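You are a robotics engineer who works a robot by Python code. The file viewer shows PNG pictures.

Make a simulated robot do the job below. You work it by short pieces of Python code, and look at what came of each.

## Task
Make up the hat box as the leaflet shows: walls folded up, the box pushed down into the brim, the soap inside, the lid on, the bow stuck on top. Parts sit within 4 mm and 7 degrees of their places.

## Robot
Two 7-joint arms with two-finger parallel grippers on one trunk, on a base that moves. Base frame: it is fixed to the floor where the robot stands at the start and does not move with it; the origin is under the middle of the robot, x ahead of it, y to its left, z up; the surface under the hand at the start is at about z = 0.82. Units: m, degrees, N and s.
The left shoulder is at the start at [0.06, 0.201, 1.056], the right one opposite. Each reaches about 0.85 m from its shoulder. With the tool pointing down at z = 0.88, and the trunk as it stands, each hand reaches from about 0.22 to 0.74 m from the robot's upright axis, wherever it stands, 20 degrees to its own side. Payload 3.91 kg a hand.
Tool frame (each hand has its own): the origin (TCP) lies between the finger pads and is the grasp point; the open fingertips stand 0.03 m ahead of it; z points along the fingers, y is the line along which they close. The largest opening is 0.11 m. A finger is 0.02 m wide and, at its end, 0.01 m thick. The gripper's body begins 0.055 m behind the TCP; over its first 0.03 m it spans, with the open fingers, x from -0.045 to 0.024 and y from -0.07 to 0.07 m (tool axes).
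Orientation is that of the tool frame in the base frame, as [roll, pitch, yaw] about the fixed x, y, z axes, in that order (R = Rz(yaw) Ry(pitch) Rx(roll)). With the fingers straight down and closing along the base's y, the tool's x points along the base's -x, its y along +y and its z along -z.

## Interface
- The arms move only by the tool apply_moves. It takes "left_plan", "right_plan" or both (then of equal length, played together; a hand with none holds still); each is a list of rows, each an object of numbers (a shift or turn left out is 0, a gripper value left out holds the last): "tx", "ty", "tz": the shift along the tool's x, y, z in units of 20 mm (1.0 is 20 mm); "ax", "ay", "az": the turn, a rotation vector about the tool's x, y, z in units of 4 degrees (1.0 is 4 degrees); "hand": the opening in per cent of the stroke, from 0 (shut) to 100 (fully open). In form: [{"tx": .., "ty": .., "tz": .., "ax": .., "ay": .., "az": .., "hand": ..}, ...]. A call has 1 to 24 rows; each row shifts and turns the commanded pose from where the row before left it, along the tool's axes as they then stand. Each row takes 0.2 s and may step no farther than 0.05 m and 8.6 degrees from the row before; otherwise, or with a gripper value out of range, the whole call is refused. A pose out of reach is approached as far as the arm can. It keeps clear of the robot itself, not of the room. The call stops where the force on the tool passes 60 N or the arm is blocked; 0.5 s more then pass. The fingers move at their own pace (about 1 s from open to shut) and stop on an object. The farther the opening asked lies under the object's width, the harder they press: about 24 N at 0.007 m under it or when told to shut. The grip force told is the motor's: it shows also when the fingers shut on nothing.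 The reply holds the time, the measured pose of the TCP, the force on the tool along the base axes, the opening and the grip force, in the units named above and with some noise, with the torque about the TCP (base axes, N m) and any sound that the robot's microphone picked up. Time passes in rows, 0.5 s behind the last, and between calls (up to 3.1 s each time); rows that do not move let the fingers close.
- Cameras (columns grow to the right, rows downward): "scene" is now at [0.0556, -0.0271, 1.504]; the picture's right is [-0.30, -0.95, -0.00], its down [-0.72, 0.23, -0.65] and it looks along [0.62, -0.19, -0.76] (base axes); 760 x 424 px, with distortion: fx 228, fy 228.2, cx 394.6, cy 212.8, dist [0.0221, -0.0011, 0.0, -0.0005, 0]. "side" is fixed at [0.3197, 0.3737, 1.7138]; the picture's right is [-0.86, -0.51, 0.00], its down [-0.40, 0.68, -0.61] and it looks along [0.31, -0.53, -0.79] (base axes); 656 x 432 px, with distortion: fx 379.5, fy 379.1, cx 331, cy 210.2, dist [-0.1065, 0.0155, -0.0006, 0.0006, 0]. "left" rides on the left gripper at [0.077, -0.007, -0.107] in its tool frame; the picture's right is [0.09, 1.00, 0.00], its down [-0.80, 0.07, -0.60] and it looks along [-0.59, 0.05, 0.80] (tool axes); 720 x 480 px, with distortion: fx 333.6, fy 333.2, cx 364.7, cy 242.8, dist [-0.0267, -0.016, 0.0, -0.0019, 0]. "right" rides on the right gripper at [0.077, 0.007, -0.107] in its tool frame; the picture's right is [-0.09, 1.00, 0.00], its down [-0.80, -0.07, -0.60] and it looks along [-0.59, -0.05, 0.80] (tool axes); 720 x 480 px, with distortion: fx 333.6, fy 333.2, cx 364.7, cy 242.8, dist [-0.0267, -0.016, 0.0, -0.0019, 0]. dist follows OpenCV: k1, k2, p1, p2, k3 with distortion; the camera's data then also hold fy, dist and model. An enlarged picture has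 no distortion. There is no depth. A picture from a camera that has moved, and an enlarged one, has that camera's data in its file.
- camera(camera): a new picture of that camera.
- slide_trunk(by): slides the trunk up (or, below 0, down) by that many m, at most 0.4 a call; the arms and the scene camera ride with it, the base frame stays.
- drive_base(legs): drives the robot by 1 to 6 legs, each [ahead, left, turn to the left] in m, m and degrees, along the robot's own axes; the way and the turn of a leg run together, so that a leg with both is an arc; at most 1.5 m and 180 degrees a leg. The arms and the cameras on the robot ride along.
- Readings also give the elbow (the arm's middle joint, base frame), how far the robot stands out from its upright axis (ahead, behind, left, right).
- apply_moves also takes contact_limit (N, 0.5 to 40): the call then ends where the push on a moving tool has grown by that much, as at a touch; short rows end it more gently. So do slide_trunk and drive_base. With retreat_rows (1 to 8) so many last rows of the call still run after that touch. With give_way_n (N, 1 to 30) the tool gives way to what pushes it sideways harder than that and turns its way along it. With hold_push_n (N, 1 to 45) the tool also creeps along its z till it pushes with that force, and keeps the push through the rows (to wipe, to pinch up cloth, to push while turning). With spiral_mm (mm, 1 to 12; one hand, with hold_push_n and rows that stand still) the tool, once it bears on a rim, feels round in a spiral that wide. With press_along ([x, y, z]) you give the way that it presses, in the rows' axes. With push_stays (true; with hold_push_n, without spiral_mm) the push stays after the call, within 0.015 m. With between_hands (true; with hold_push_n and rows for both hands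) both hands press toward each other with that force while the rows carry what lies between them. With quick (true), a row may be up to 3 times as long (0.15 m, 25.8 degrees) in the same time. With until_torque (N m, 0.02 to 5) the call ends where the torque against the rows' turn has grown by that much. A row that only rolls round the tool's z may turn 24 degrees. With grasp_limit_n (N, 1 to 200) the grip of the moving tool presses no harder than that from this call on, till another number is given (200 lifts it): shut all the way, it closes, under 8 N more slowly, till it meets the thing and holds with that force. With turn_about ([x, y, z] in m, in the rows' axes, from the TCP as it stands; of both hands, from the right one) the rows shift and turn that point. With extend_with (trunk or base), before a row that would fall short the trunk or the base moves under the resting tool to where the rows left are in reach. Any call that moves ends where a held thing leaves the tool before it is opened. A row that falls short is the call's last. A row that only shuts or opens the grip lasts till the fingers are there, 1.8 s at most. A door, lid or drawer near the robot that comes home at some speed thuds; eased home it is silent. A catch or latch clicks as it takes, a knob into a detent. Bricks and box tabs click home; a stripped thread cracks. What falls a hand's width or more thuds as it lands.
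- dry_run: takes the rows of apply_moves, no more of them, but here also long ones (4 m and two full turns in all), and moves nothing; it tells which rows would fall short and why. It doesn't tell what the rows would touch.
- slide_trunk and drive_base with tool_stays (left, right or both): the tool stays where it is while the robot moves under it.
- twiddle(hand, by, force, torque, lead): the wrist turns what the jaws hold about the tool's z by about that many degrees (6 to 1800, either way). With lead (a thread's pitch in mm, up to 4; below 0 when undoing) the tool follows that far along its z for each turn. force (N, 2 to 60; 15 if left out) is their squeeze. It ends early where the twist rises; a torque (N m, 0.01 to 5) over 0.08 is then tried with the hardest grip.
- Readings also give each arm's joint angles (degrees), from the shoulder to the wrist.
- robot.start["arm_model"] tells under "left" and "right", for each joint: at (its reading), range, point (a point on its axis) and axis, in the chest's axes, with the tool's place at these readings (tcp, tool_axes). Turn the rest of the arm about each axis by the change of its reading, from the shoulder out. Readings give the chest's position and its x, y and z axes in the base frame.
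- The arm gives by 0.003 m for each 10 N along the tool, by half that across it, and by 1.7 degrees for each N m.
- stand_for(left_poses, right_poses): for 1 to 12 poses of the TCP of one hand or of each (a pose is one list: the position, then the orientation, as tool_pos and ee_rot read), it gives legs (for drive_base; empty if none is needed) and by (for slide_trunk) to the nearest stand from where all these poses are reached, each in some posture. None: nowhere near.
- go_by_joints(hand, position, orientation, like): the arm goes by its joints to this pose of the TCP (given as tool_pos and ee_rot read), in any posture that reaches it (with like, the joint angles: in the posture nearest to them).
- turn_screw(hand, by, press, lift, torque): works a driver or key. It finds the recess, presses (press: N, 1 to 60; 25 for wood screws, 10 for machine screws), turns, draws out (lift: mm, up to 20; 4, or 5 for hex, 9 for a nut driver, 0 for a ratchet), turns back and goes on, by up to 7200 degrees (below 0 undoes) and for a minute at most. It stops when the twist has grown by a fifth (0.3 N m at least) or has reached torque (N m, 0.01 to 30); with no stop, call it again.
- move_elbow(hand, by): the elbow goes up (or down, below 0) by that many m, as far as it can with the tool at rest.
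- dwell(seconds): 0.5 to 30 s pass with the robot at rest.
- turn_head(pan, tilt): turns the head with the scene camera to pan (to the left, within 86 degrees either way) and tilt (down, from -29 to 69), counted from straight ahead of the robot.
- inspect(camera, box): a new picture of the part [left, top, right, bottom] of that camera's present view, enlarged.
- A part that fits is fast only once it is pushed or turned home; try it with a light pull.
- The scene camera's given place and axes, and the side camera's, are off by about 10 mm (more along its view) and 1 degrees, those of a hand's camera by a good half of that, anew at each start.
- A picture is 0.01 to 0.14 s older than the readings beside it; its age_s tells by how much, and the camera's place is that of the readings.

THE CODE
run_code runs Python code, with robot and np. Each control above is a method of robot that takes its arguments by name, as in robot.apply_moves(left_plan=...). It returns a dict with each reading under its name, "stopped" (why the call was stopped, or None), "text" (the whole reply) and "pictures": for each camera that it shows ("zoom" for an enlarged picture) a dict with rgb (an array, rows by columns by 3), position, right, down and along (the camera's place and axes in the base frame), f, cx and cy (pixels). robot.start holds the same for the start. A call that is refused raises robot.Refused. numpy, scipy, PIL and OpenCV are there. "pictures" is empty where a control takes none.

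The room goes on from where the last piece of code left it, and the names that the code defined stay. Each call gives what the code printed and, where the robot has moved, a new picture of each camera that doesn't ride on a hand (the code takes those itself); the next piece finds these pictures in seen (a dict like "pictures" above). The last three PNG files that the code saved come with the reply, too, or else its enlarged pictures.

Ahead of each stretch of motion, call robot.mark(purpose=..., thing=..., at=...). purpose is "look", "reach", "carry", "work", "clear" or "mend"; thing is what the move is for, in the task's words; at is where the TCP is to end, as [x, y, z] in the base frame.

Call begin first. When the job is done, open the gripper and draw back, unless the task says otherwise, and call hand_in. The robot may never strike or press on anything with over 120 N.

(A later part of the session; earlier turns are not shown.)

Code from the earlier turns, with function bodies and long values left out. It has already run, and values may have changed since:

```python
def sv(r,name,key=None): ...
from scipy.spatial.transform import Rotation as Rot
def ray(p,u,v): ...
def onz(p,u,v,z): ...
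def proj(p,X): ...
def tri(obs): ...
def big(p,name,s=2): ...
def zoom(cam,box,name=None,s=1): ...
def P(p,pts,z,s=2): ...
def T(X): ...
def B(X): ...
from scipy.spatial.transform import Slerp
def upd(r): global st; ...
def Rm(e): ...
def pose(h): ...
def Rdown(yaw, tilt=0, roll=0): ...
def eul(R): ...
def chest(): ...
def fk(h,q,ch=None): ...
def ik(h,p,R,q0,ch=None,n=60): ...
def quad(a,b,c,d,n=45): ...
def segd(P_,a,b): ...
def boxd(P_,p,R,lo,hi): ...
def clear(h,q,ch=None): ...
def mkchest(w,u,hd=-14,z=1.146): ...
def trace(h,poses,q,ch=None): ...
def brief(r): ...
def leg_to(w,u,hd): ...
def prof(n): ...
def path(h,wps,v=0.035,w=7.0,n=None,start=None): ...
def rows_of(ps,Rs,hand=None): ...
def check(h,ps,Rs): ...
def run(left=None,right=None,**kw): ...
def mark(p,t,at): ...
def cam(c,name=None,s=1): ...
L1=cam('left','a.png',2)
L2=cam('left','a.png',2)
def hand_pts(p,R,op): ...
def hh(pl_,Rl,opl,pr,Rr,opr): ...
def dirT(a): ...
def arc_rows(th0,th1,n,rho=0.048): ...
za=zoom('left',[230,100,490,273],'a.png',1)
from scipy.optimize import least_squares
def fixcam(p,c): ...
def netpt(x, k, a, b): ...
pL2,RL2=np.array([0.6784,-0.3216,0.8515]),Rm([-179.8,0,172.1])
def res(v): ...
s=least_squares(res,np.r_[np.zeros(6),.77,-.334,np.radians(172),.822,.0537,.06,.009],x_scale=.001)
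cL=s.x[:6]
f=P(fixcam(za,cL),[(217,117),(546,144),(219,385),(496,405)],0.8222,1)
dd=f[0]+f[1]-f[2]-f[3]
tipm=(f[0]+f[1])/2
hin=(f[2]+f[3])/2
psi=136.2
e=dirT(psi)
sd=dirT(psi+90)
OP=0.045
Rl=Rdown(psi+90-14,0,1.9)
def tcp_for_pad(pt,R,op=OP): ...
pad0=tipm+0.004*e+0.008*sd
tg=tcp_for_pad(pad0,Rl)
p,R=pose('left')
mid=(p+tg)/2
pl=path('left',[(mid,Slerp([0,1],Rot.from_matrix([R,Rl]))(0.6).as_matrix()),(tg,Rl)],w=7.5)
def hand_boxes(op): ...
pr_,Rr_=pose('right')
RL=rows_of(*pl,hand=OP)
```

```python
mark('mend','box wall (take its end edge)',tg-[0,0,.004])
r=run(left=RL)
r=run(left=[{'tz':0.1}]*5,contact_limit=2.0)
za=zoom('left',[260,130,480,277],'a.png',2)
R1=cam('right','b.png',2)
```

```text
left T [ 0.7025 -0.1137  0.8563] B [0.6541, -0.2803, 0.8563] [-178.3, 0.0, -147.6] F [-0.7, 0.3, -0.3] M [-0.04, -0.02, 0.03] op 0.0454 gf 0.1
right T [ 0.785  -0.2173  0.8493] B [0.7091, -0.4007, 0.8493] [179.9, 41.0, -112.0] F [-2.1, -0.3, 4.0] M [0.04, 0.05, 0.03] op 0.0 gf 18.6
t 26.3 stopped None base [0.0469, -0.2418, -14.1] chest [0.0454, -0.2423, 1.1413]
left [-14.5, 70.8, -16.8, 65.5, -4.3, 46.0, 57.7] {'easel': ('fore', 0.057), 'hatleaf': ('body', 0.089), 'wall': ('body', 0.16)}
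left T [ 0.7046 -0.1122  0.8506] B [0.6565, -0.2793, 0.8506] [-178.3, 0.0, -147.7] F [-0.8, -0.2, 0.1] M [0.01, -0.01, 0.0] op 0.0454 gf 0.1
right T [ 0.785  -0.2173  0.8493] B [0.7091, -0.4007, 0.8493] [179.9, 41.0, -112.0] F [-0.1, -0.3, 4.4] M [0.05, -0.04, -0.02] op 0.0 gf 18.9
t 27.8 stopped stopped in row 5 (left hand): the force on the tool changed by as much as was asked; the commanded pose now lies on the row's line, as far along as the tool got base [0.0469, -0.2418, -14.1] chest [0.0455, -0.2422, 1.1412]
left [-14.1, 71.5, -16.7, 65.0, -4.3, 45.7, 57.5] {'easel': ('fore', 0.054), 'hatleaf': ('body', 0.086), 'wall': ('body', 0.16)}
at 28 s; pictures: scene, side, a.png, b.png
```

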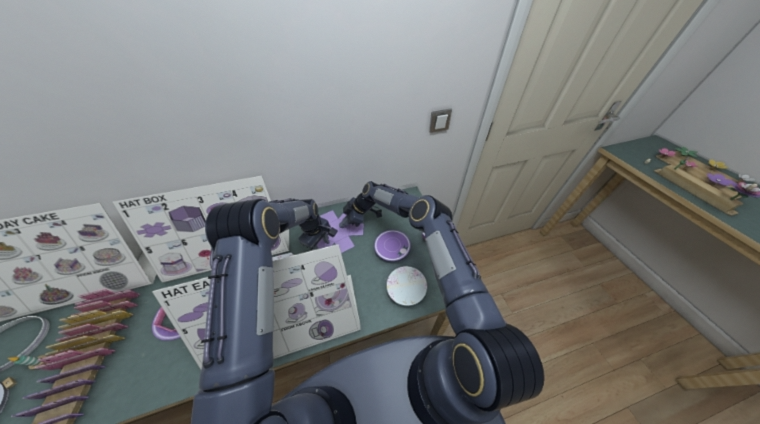

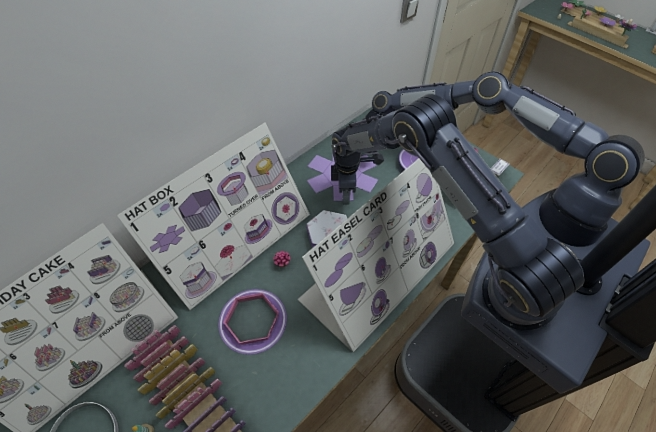

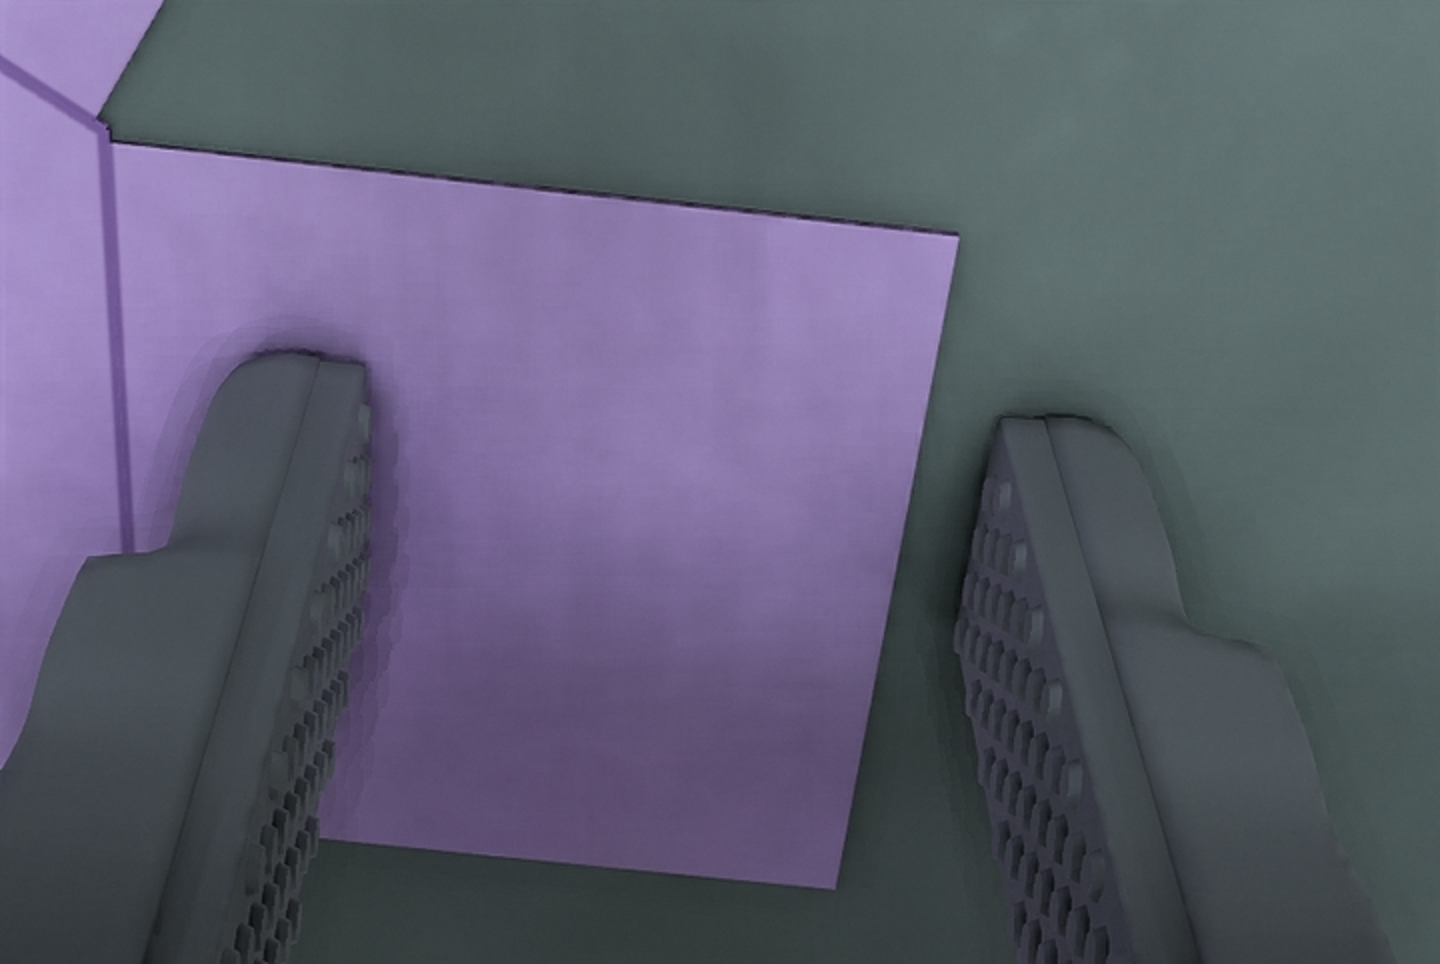

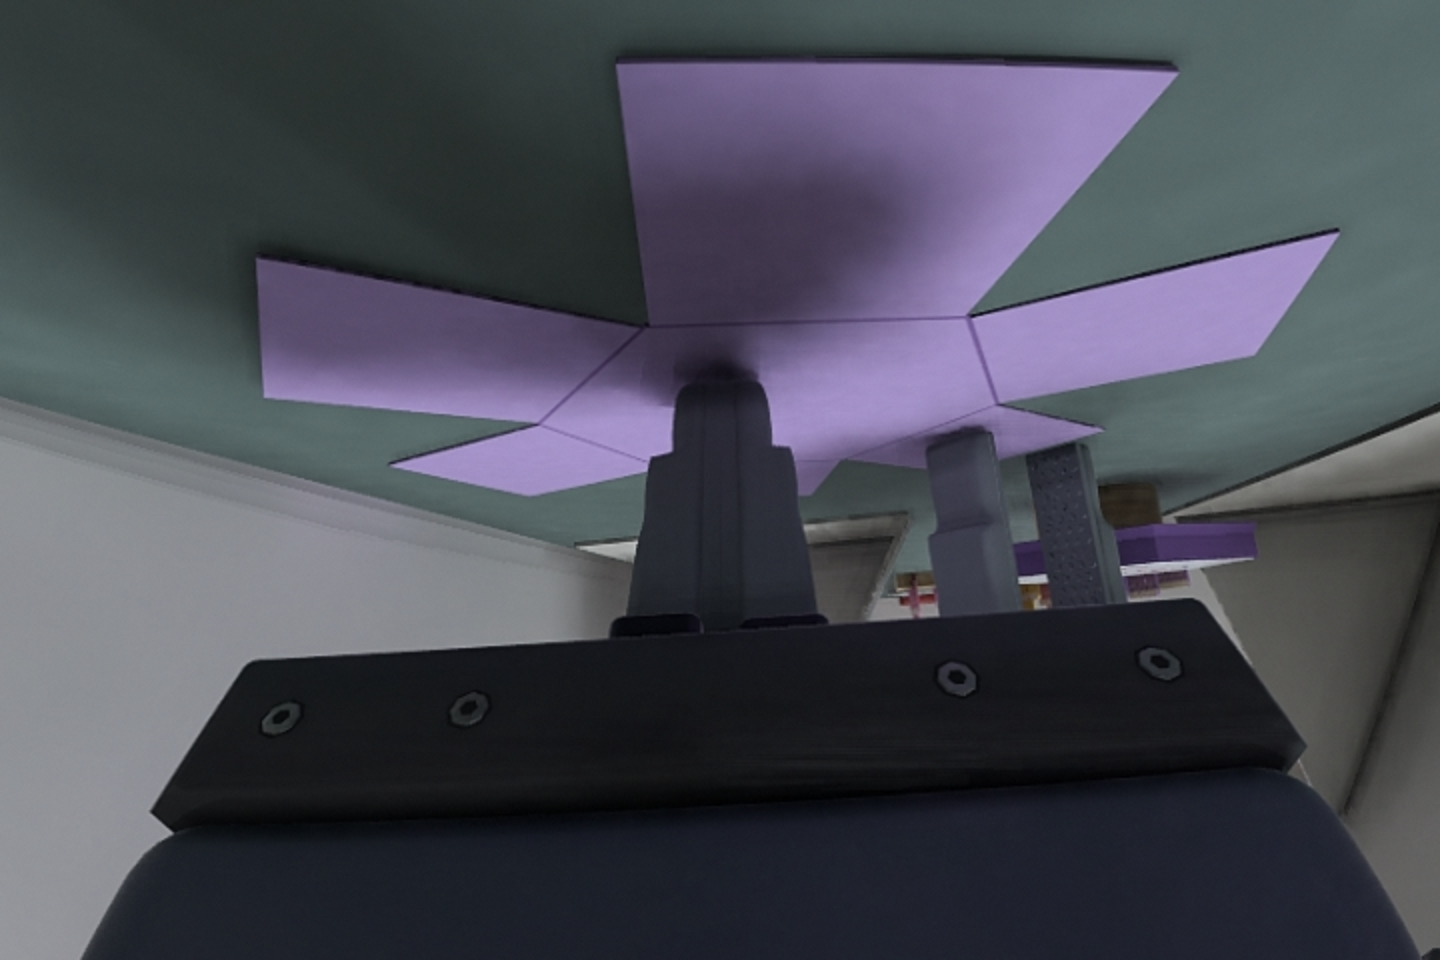

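```python
p,R=pose('left');mark('work','box wall (fold up)',p-0.0065*e)
d=R.T@(-e)*0.0065/0.02
r=run(left=[dict(tx=float(d[0]*k),ty=float(d[1]*k),tz=float(d[2]*k)) for k in(.3,.3,.25,.15)]+[{},{}],hold_push_n=1.5)
za=zoom('left',[260,130,480,277],'a.png',2)
```

```text
left T [ 0.7086 -0.1165  0.8514] B [0.6594, -0.2845, 0.8514] [-178.4, 0.1, -147.9] F [-0.7, 2.6, 2.9] M [0.15, 0.11, -0.07] op 0.0462 gf 1.6
right T [ 0.7852 -0.2173  0.8493] B [0.7093, -0.4008, 0.8493] [180.0, 41.0, -112.0] F [0.4, -0.2, 2.9] M [0.03, -0.01, 0.0] op 0.0 gf 18.3
t 29.1 stopped None base [0.0469, -0.2418, -14.1] chest [0.0474, -0.2417, 1.1412]
left [-14.3, 72.3, -16.7, 63.2, -4.2, 46.8, 57.8] {'easel': ('fore', 0.057), 'hatleaf': ('body', 0.084), 'wall': ('body', 0.153)}
at 29 s; pictures: scene, side, a.png
```

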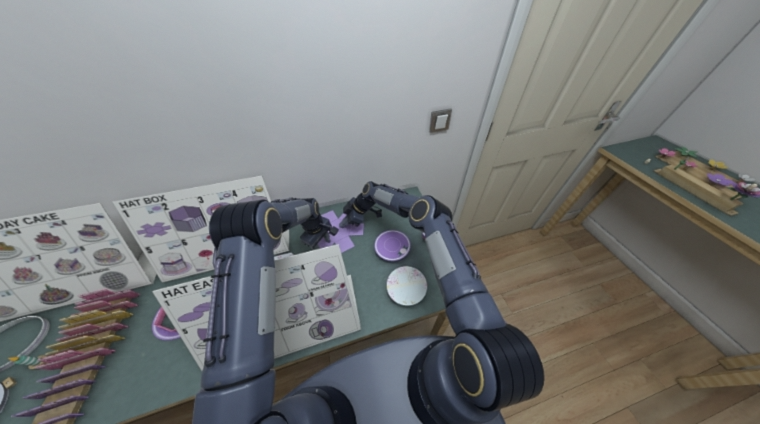

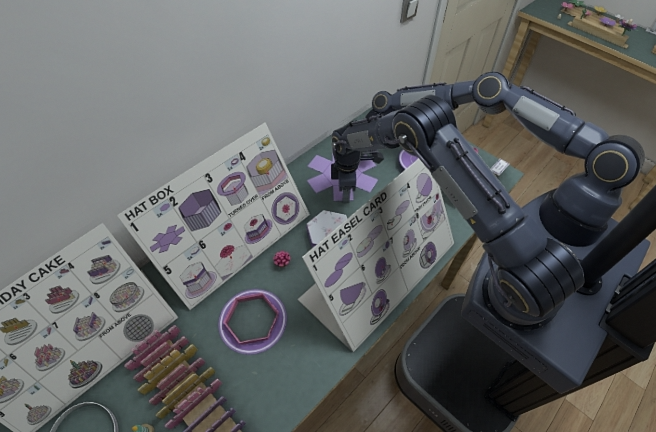

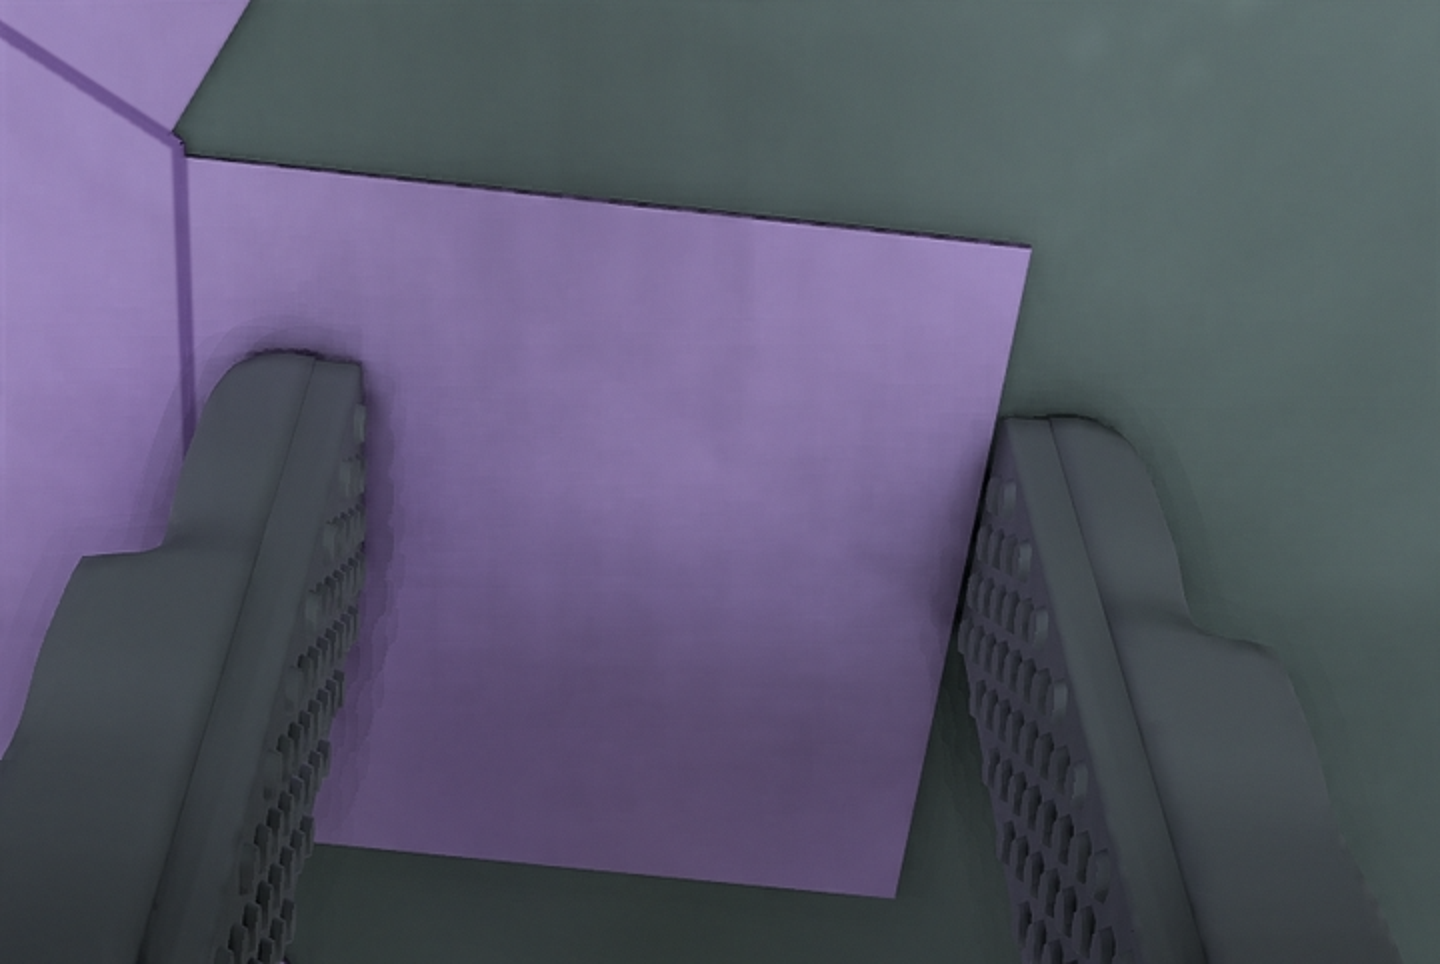

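```python
def arc2(ths,rho=0.059):
    p,R=pose('left');th=np.radians(ths);rows=[]
    for a,b in zip(th[:-1],th[1:]):
        d=R.T@(e*rho*(np.cos(b)-np.cos(a))+np.array([0,0,rho*(np.sin(b)-np.sin(a))]))/.02
        rows.append(dict(tx=float(d[0]),ty=float(d[1]),tz=float(d[2])))
    return rows
p,R=pose('left');pstart=p.copy();mark('work','box wall (fold up)',p-0.008*e+[0,0,.03])
r=run(left=[{},{},{}]+arc2([0,1.5,4,7.5,11.5,16,21,26,30]),hold_push_n=4,press_along=[float(x) for x in R.T@(-e)])
print((pose('left')[0]-pstart)@e,(pose('left')[0]-pstart)@sd,(pose('left')[0]-pstart)[2])
za=zoom('left',[230,100,490,273],'a.png',2)
R1=cam('right','b.png',2)
```

```text
left T [ 0.7174 -0.1265  0.8785] B [0.6655, -0.2963, 0.8785] [-178.2, 0.1, -147.7] F [-0.1, 0.4, 0.7] M [-0.01, 0.01, -0.02] op 0.0452 gf 0.0
right T [ 0.7847 -0.2182  0.8498] B [0.7086, -0.4016, 0.8498] [-180.0, 41.1, -112.0] F [0.8, -1.2, 4.6] M [0.01, -0.04, -0.02] op 0.0 gf 18.8
t 31.8 stopped None base [0.0469, -0.2418, -14.1] chest [0.0478, -0.2421, 1.1412]
left [-15.8, 70.7, -16.7, 61.0, -4.0, 50.9, 58.5] {'easel': ('fore', 0.073), 'hatleaf': ('body', 0.095), 'wall': ('body', 0.144)}
-0.013235624644336733 0.0011261617442564896 0.027099999999999902
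at 32 s; pictures: scene, side, a.png, b.png
```

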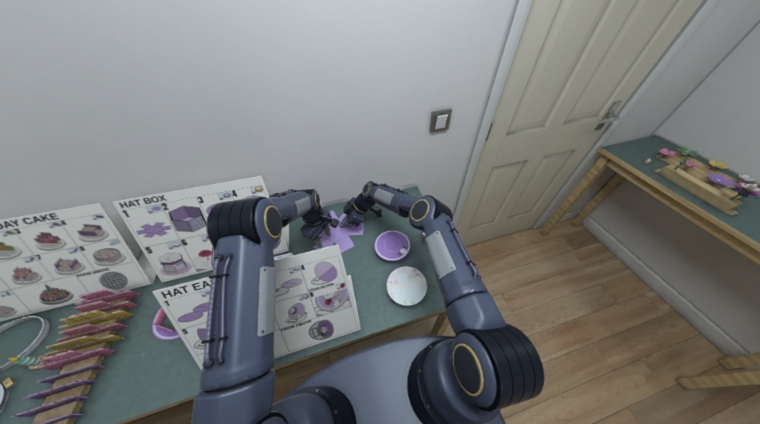

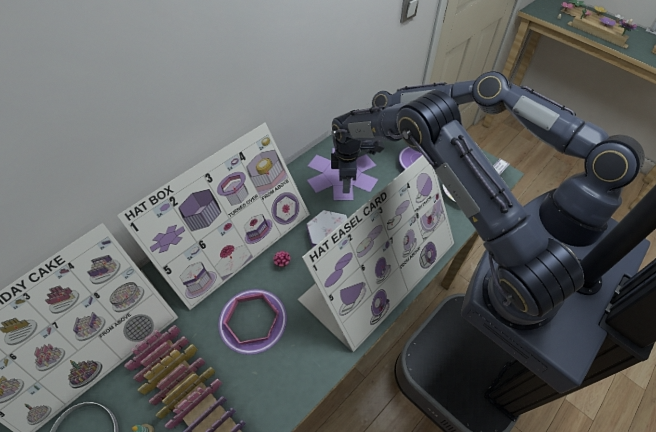

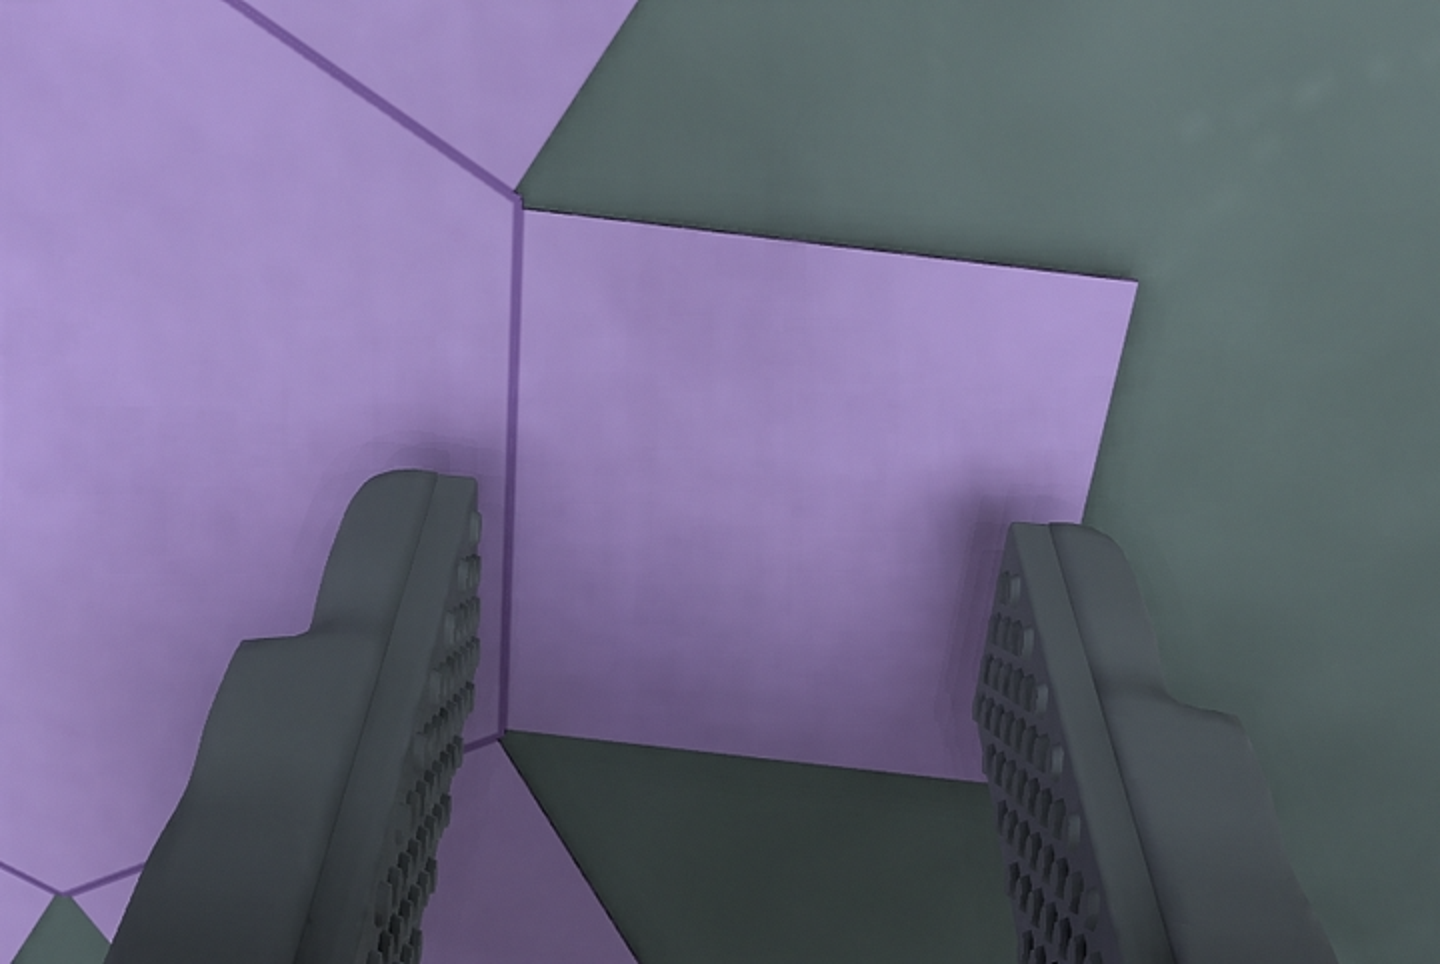

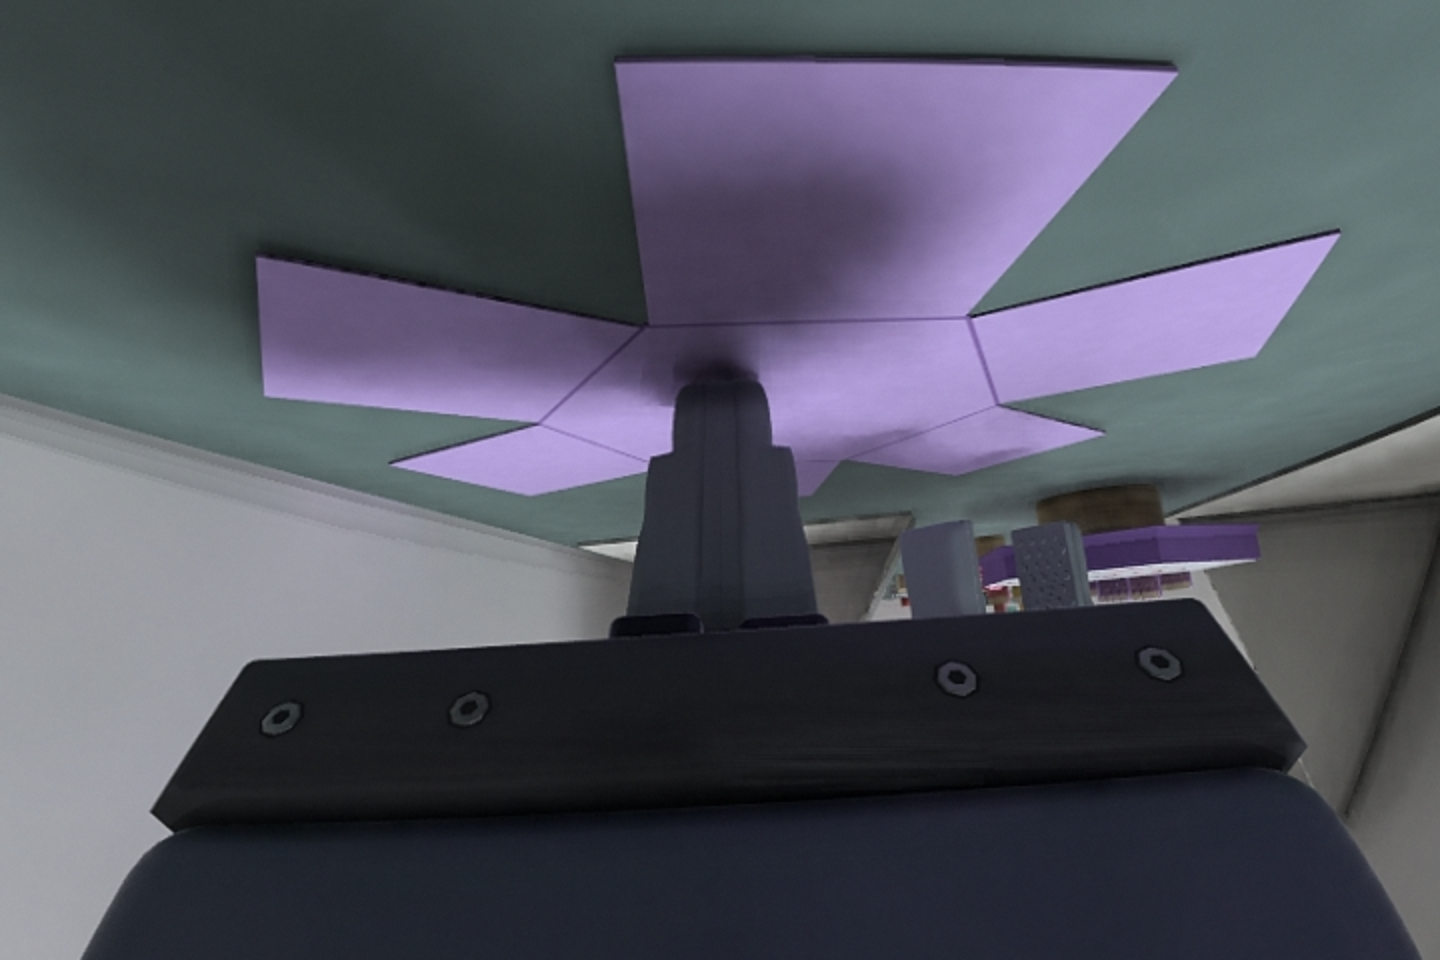

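```python
zr=zoom('right',[405,160,585,280],'a.png',2)
zl2=zoom('left',[330,110,450,190],'b.png',2)
zz=zoom('side',[305,160,385,213],'c.png',2)
```

```text
at 32 s; pictures: a.png, b.png, c.png
```

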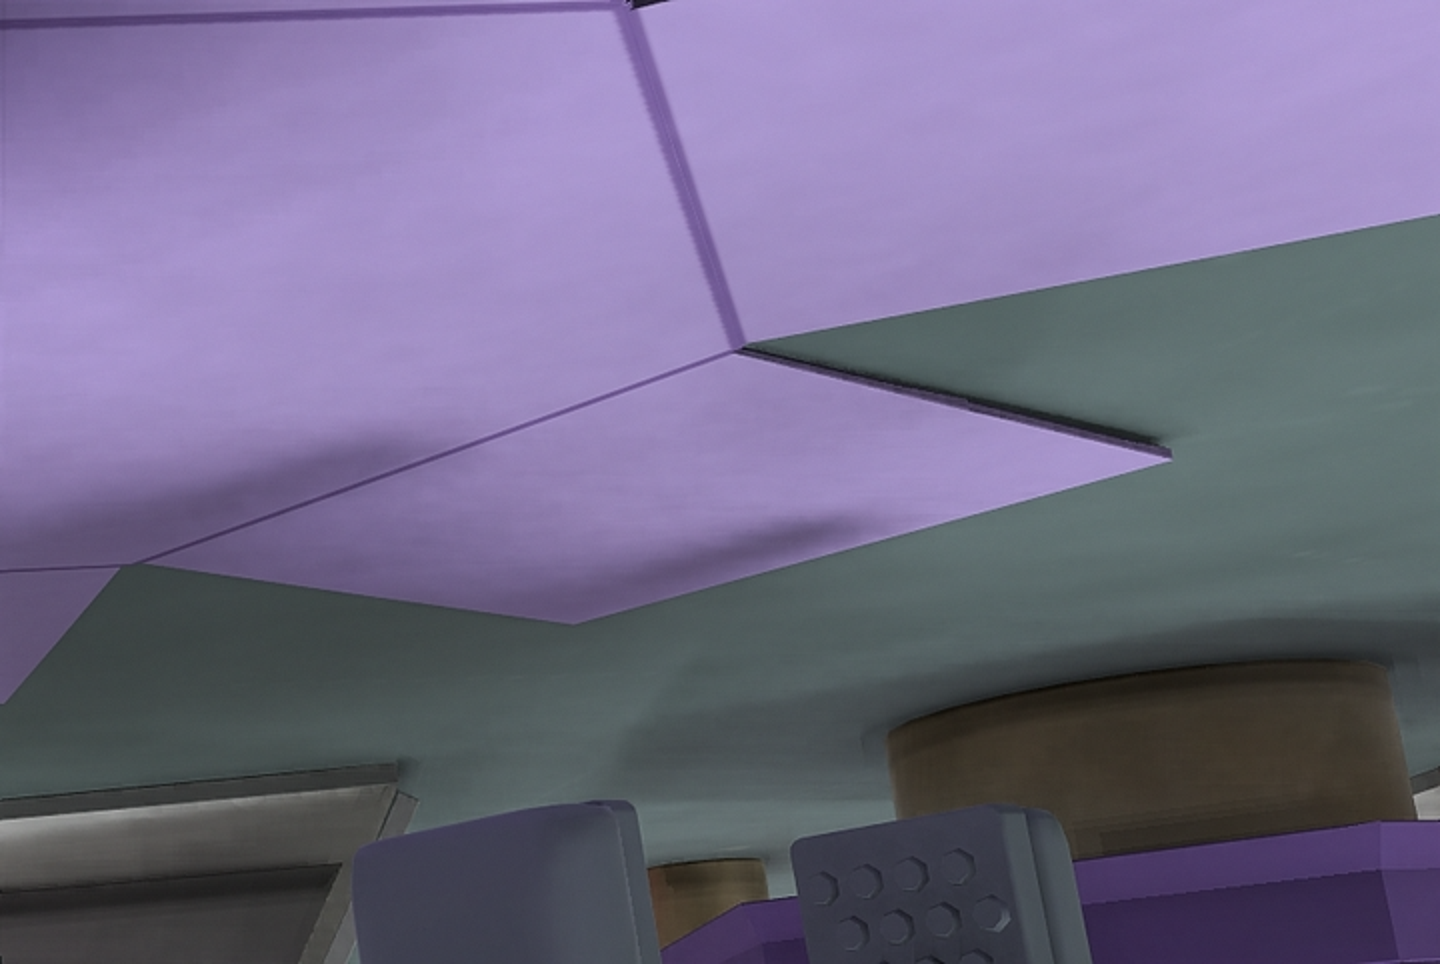

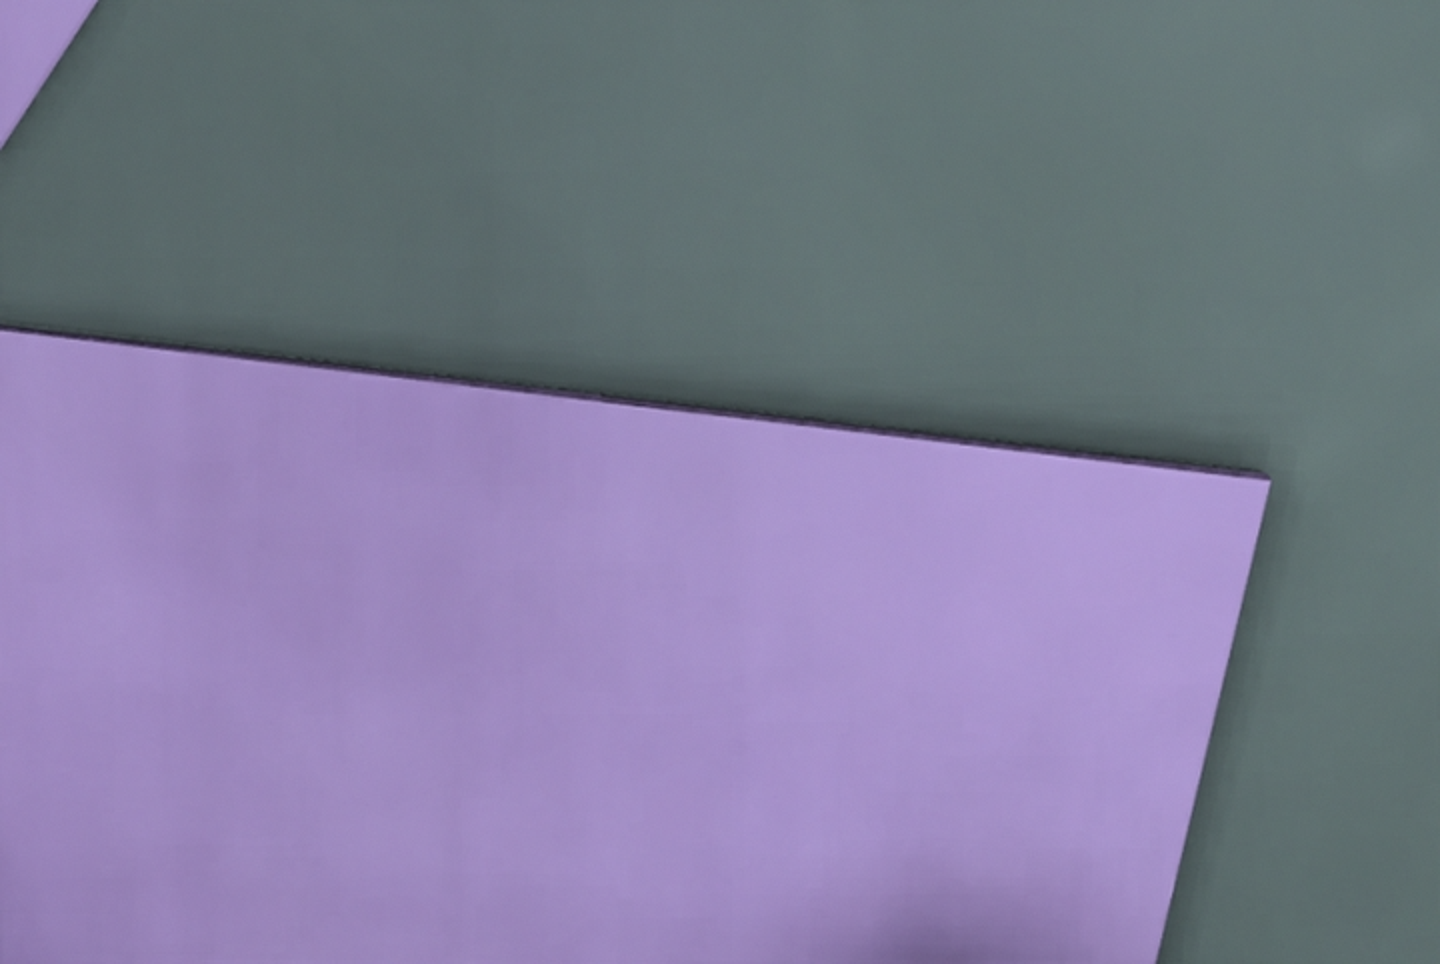

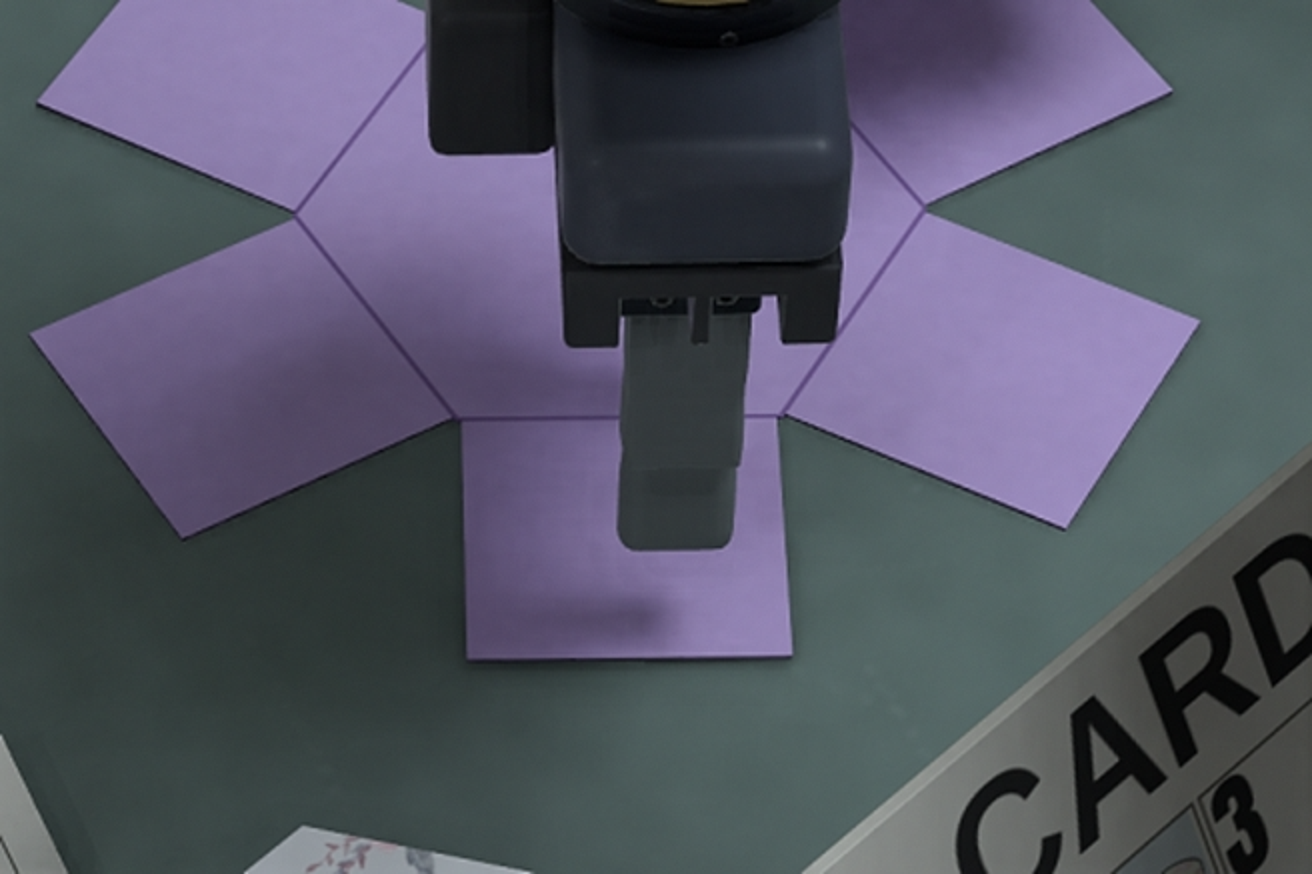

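```python
zc=fixcam(za,cL)
f=P(zc,[(1137,281),(523,209),(507,731)],0.8222);f[0]=P(zc,[(1137,281)],0.8234)[0];print(T(f))
hin=(f[1]+f[2])/2;dd=f[1]-f[2];psi=np.degrees(np.arctan2(dd[1],dd[0]))+14-90+360;print(psi%360,(f[0]-f[1])@dirT(psi))
psi=psi%360;e=dirT(psi);sd=dirT(psi+90);tipm=hin+e*((f[0]-f[1])@e)
OP=0.066;Rl=Rdown(psi+90-14,0,1.6)
pad0=tipm+0.004*e+0.008*sd;pad0[2]=0.8255;tg=tcp_for_pad(pad0,Rl,OP)
pr_,Rr_=pose('right')
for rr,zz_ in((0.06,0),(0.051,.03),(0.03,.051),(0.02,.055),(0.033,.033)):
    print(round(hh(tcp_for_pad(hin+rr*e+0.008*sd+[0,0,zz_],Rl,OP),Rl,OP,pr_,Rr_,0),3))
mark('work','box base (hold it down)',pr_)
r=run(right=[{}]*3,hold_push_n=10,press_along=[float(x) for x in Rr_.T@np.array([0,0,-1.])],push_stays=True)
mark('mend','box wall (take its end edge)',tg-[0,0,.004])
pl=path('left',[(tg+[0,0,.008],Rl),(tg,Rl)],n=5)
r=run(left=rows_of(*pl,hand=OP))
r=run(left=[{'tz':0.1}]*6,contact_limit=2.0)
za=zoom('left',[260,130,480,277],'a.png',2)
zr=zoom('right',[440,170,580,263],'b.png',2)
```

```text
[[ 0.6772 -0.116   0.8234]
 [ 0.72   -0.157   0.8222]
 [ 0.7616 -0.1136  0.8222]]
136.2363079536201 0.059241326514531206
0.036
0.031
0.031
0.029
0.022
left T [ 0.7172 -0.1264  0.8788] B [0.6653, -0.2961, 0.8788] [-178.2, 0.1, -147.7] F [0.3, 0.4, 0.4] M [0.0, 0.02, 0.01] op 0.0452 gf 0.1
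right T [ 0.7846 -0.2183  0.8496] B [0.7085, -0.4016, 0.8496] [-179.8, 41.1, -112.0] F [-0.2, -1.1, 9.5] M [0.06, -0.02, 0.01] op 0.0 gf 18.9
t 32.6 stopped None base [0.0469, -0.2418, -14.1] chest [0.0472, -0.242, 1.1413]
right [4.6, 89.8, 25.1, 33.1, -4.9, 53.2, -85.7] {'easel': ('fing', 0.157), 'hatleaf': ('fing', 0.184), 'wall': ('body', 0.085)}
left T [ 0.7127 -0.119   0.8568] B [0.6627, -0.2879, 0.8568] [-178.2, 0.1, -147.7] F [-0.3, 0.3, -1.1] M [-0.01, -0.03, 0.01] op 0.0664 gf 0.1
right T [ 0.7846 -0.2183  0.8496] B [0.7085, -0.4016, 0.8496] [-179.8, 41.1, -112.0] F [-0.4, -0.7, 9.9] M [0.1, -0.03, -0.03] op 0.0 gf 18.9
t 34.0 stopped None base [0.0469, -0.2418, -14.1] chest [0.0473, -0.242, 1.1412]
left [-14.6, 72.4, -16.7, 61.9, -4.0, 48.1, 57.9] {'easel': ('fore', 0.06), 'hatleaf': ('body', 0.086), 'wall': ('body', 0.149)}
left T [ 0.7128 -0.1192  0.8515] B [0.6628, -0.2881, 0.8515] [-178.2, 0.1, -147.7] F [0.2, -1.3, 0.3] M [0.02, -0.01, 0.01] op 0.0664 gf 0.0
right T [ 0.7846 -0.2182  0.8496] B [0.7085, -0.4015, 0.8496] [-179.8, 41.1, -112.0] F [-0.3, -1.2, 9.5] M [0.07, -0.04, 0.01] op 0.0 gf 19.0
t 35.6 stopped stopped in row 5 (left hand): the force on the tool changed by as much as was asked; the commanded pose now lies on the row's line, as far along as the tool got base [0.0469, -0.2418, -14.1] chest [0.0472, -0.242, 1.1412]
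left [-14.3, 73.0, -16.7, 61.6, -4.0, 47.7, 57.8] {'easel': ('fore', 0.057), 'hatleaf': ('body', 0.083), 'wall': ('body', 0.148)}
at 36 s; pictures: scene, side, a.png, b.png
```

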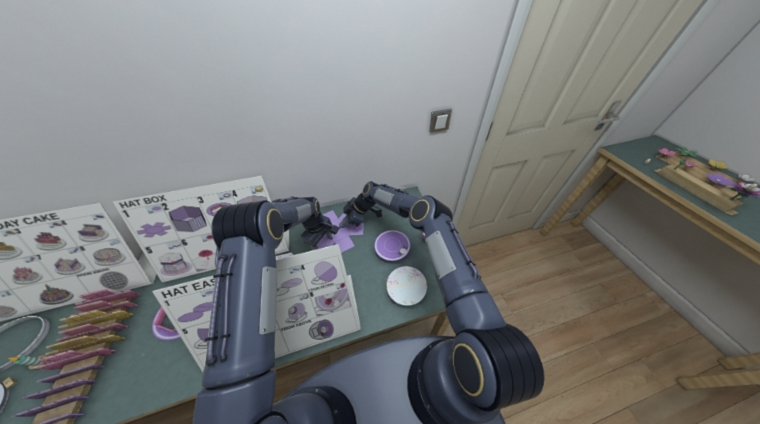

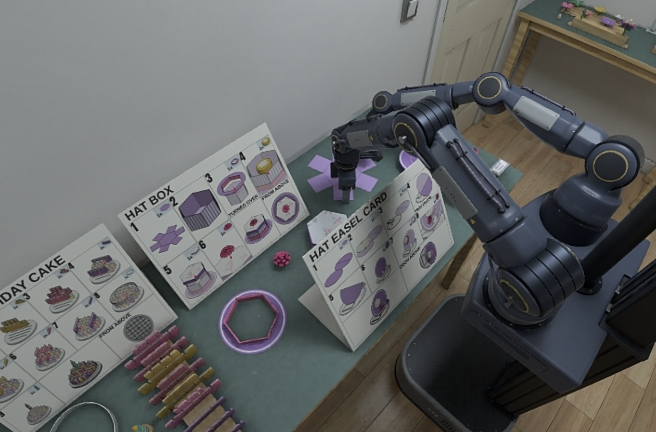

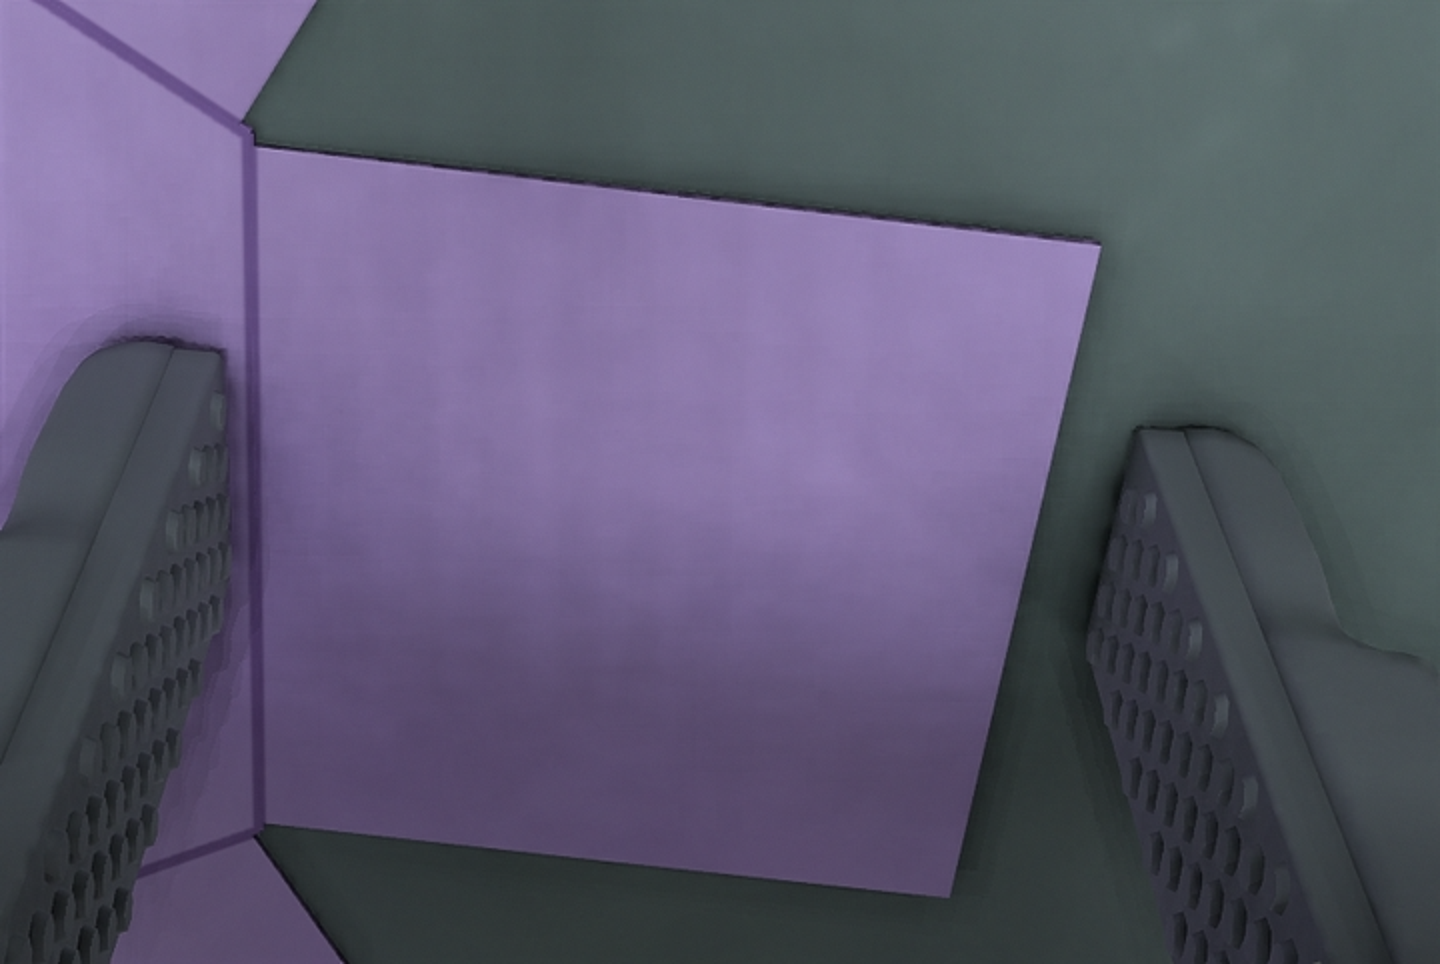

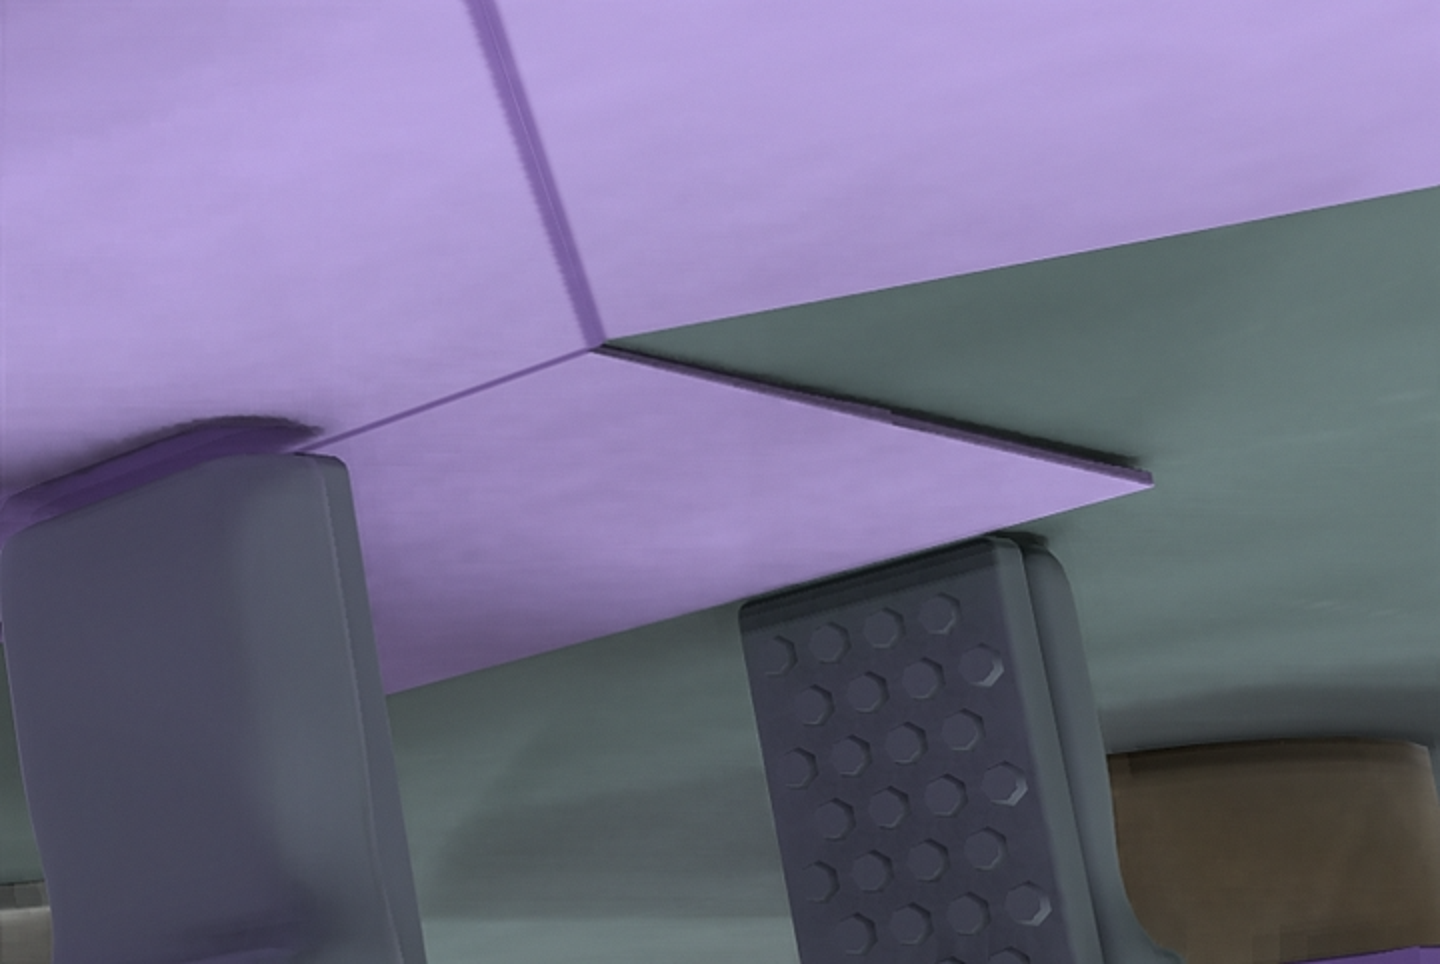

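```python
p,R=pose('left');mark('work','box wall (fold up)',p-0.009*e)
d=R.T@(-e)*0.009/0.02
r=run(left=[dict(tx=float(d[0]*k),ty=float(d[1]*k),tz=float(d[2]*k)) for k in(.3,.3,.25,.15)]+[{},{}],hold_push_n=1.5)
print(np.array(r['left_wrist_force'])@e)
za=zoom('left',[260,130,480,277],'a.png',2)
zr=zoom('right',[440,170,580,263],'b.png',2)
```

```text
left T [ 0.7192 -0.1246  0.8503] B [0.6677, -0.2949, 0.8503] [-178.8, 0.0, -147.8] F [-3.5, 4.7, 1.5] M [0.14, 0.11, 0.0] op 0.0673 gf 3.0
right T [ 0.7846 -0.2182  0.8496] B [0.7085, -0.4015, 0.8496] [-179.7, 41.1, -112.0] F [0.0, -1.4, 9.4] M [0.07, -0.06, -0.02] op 0.0 gf 18.7
t 36.9 stopped None base [0.0469, -0.2418, -14.1] chest [0.0469, -0.2416, 1.1412]
left [-14.5, 74.4, -16.7, 58.8, -3.9, 49.8, 58.2] {'easel': ('fore', 0.057), 'hatleaf': ('body', 0.083), 'wall': ('body', 0.143)}
5.842463371728855
at 37 s; pictures: scene, side, a.png, b.png
```

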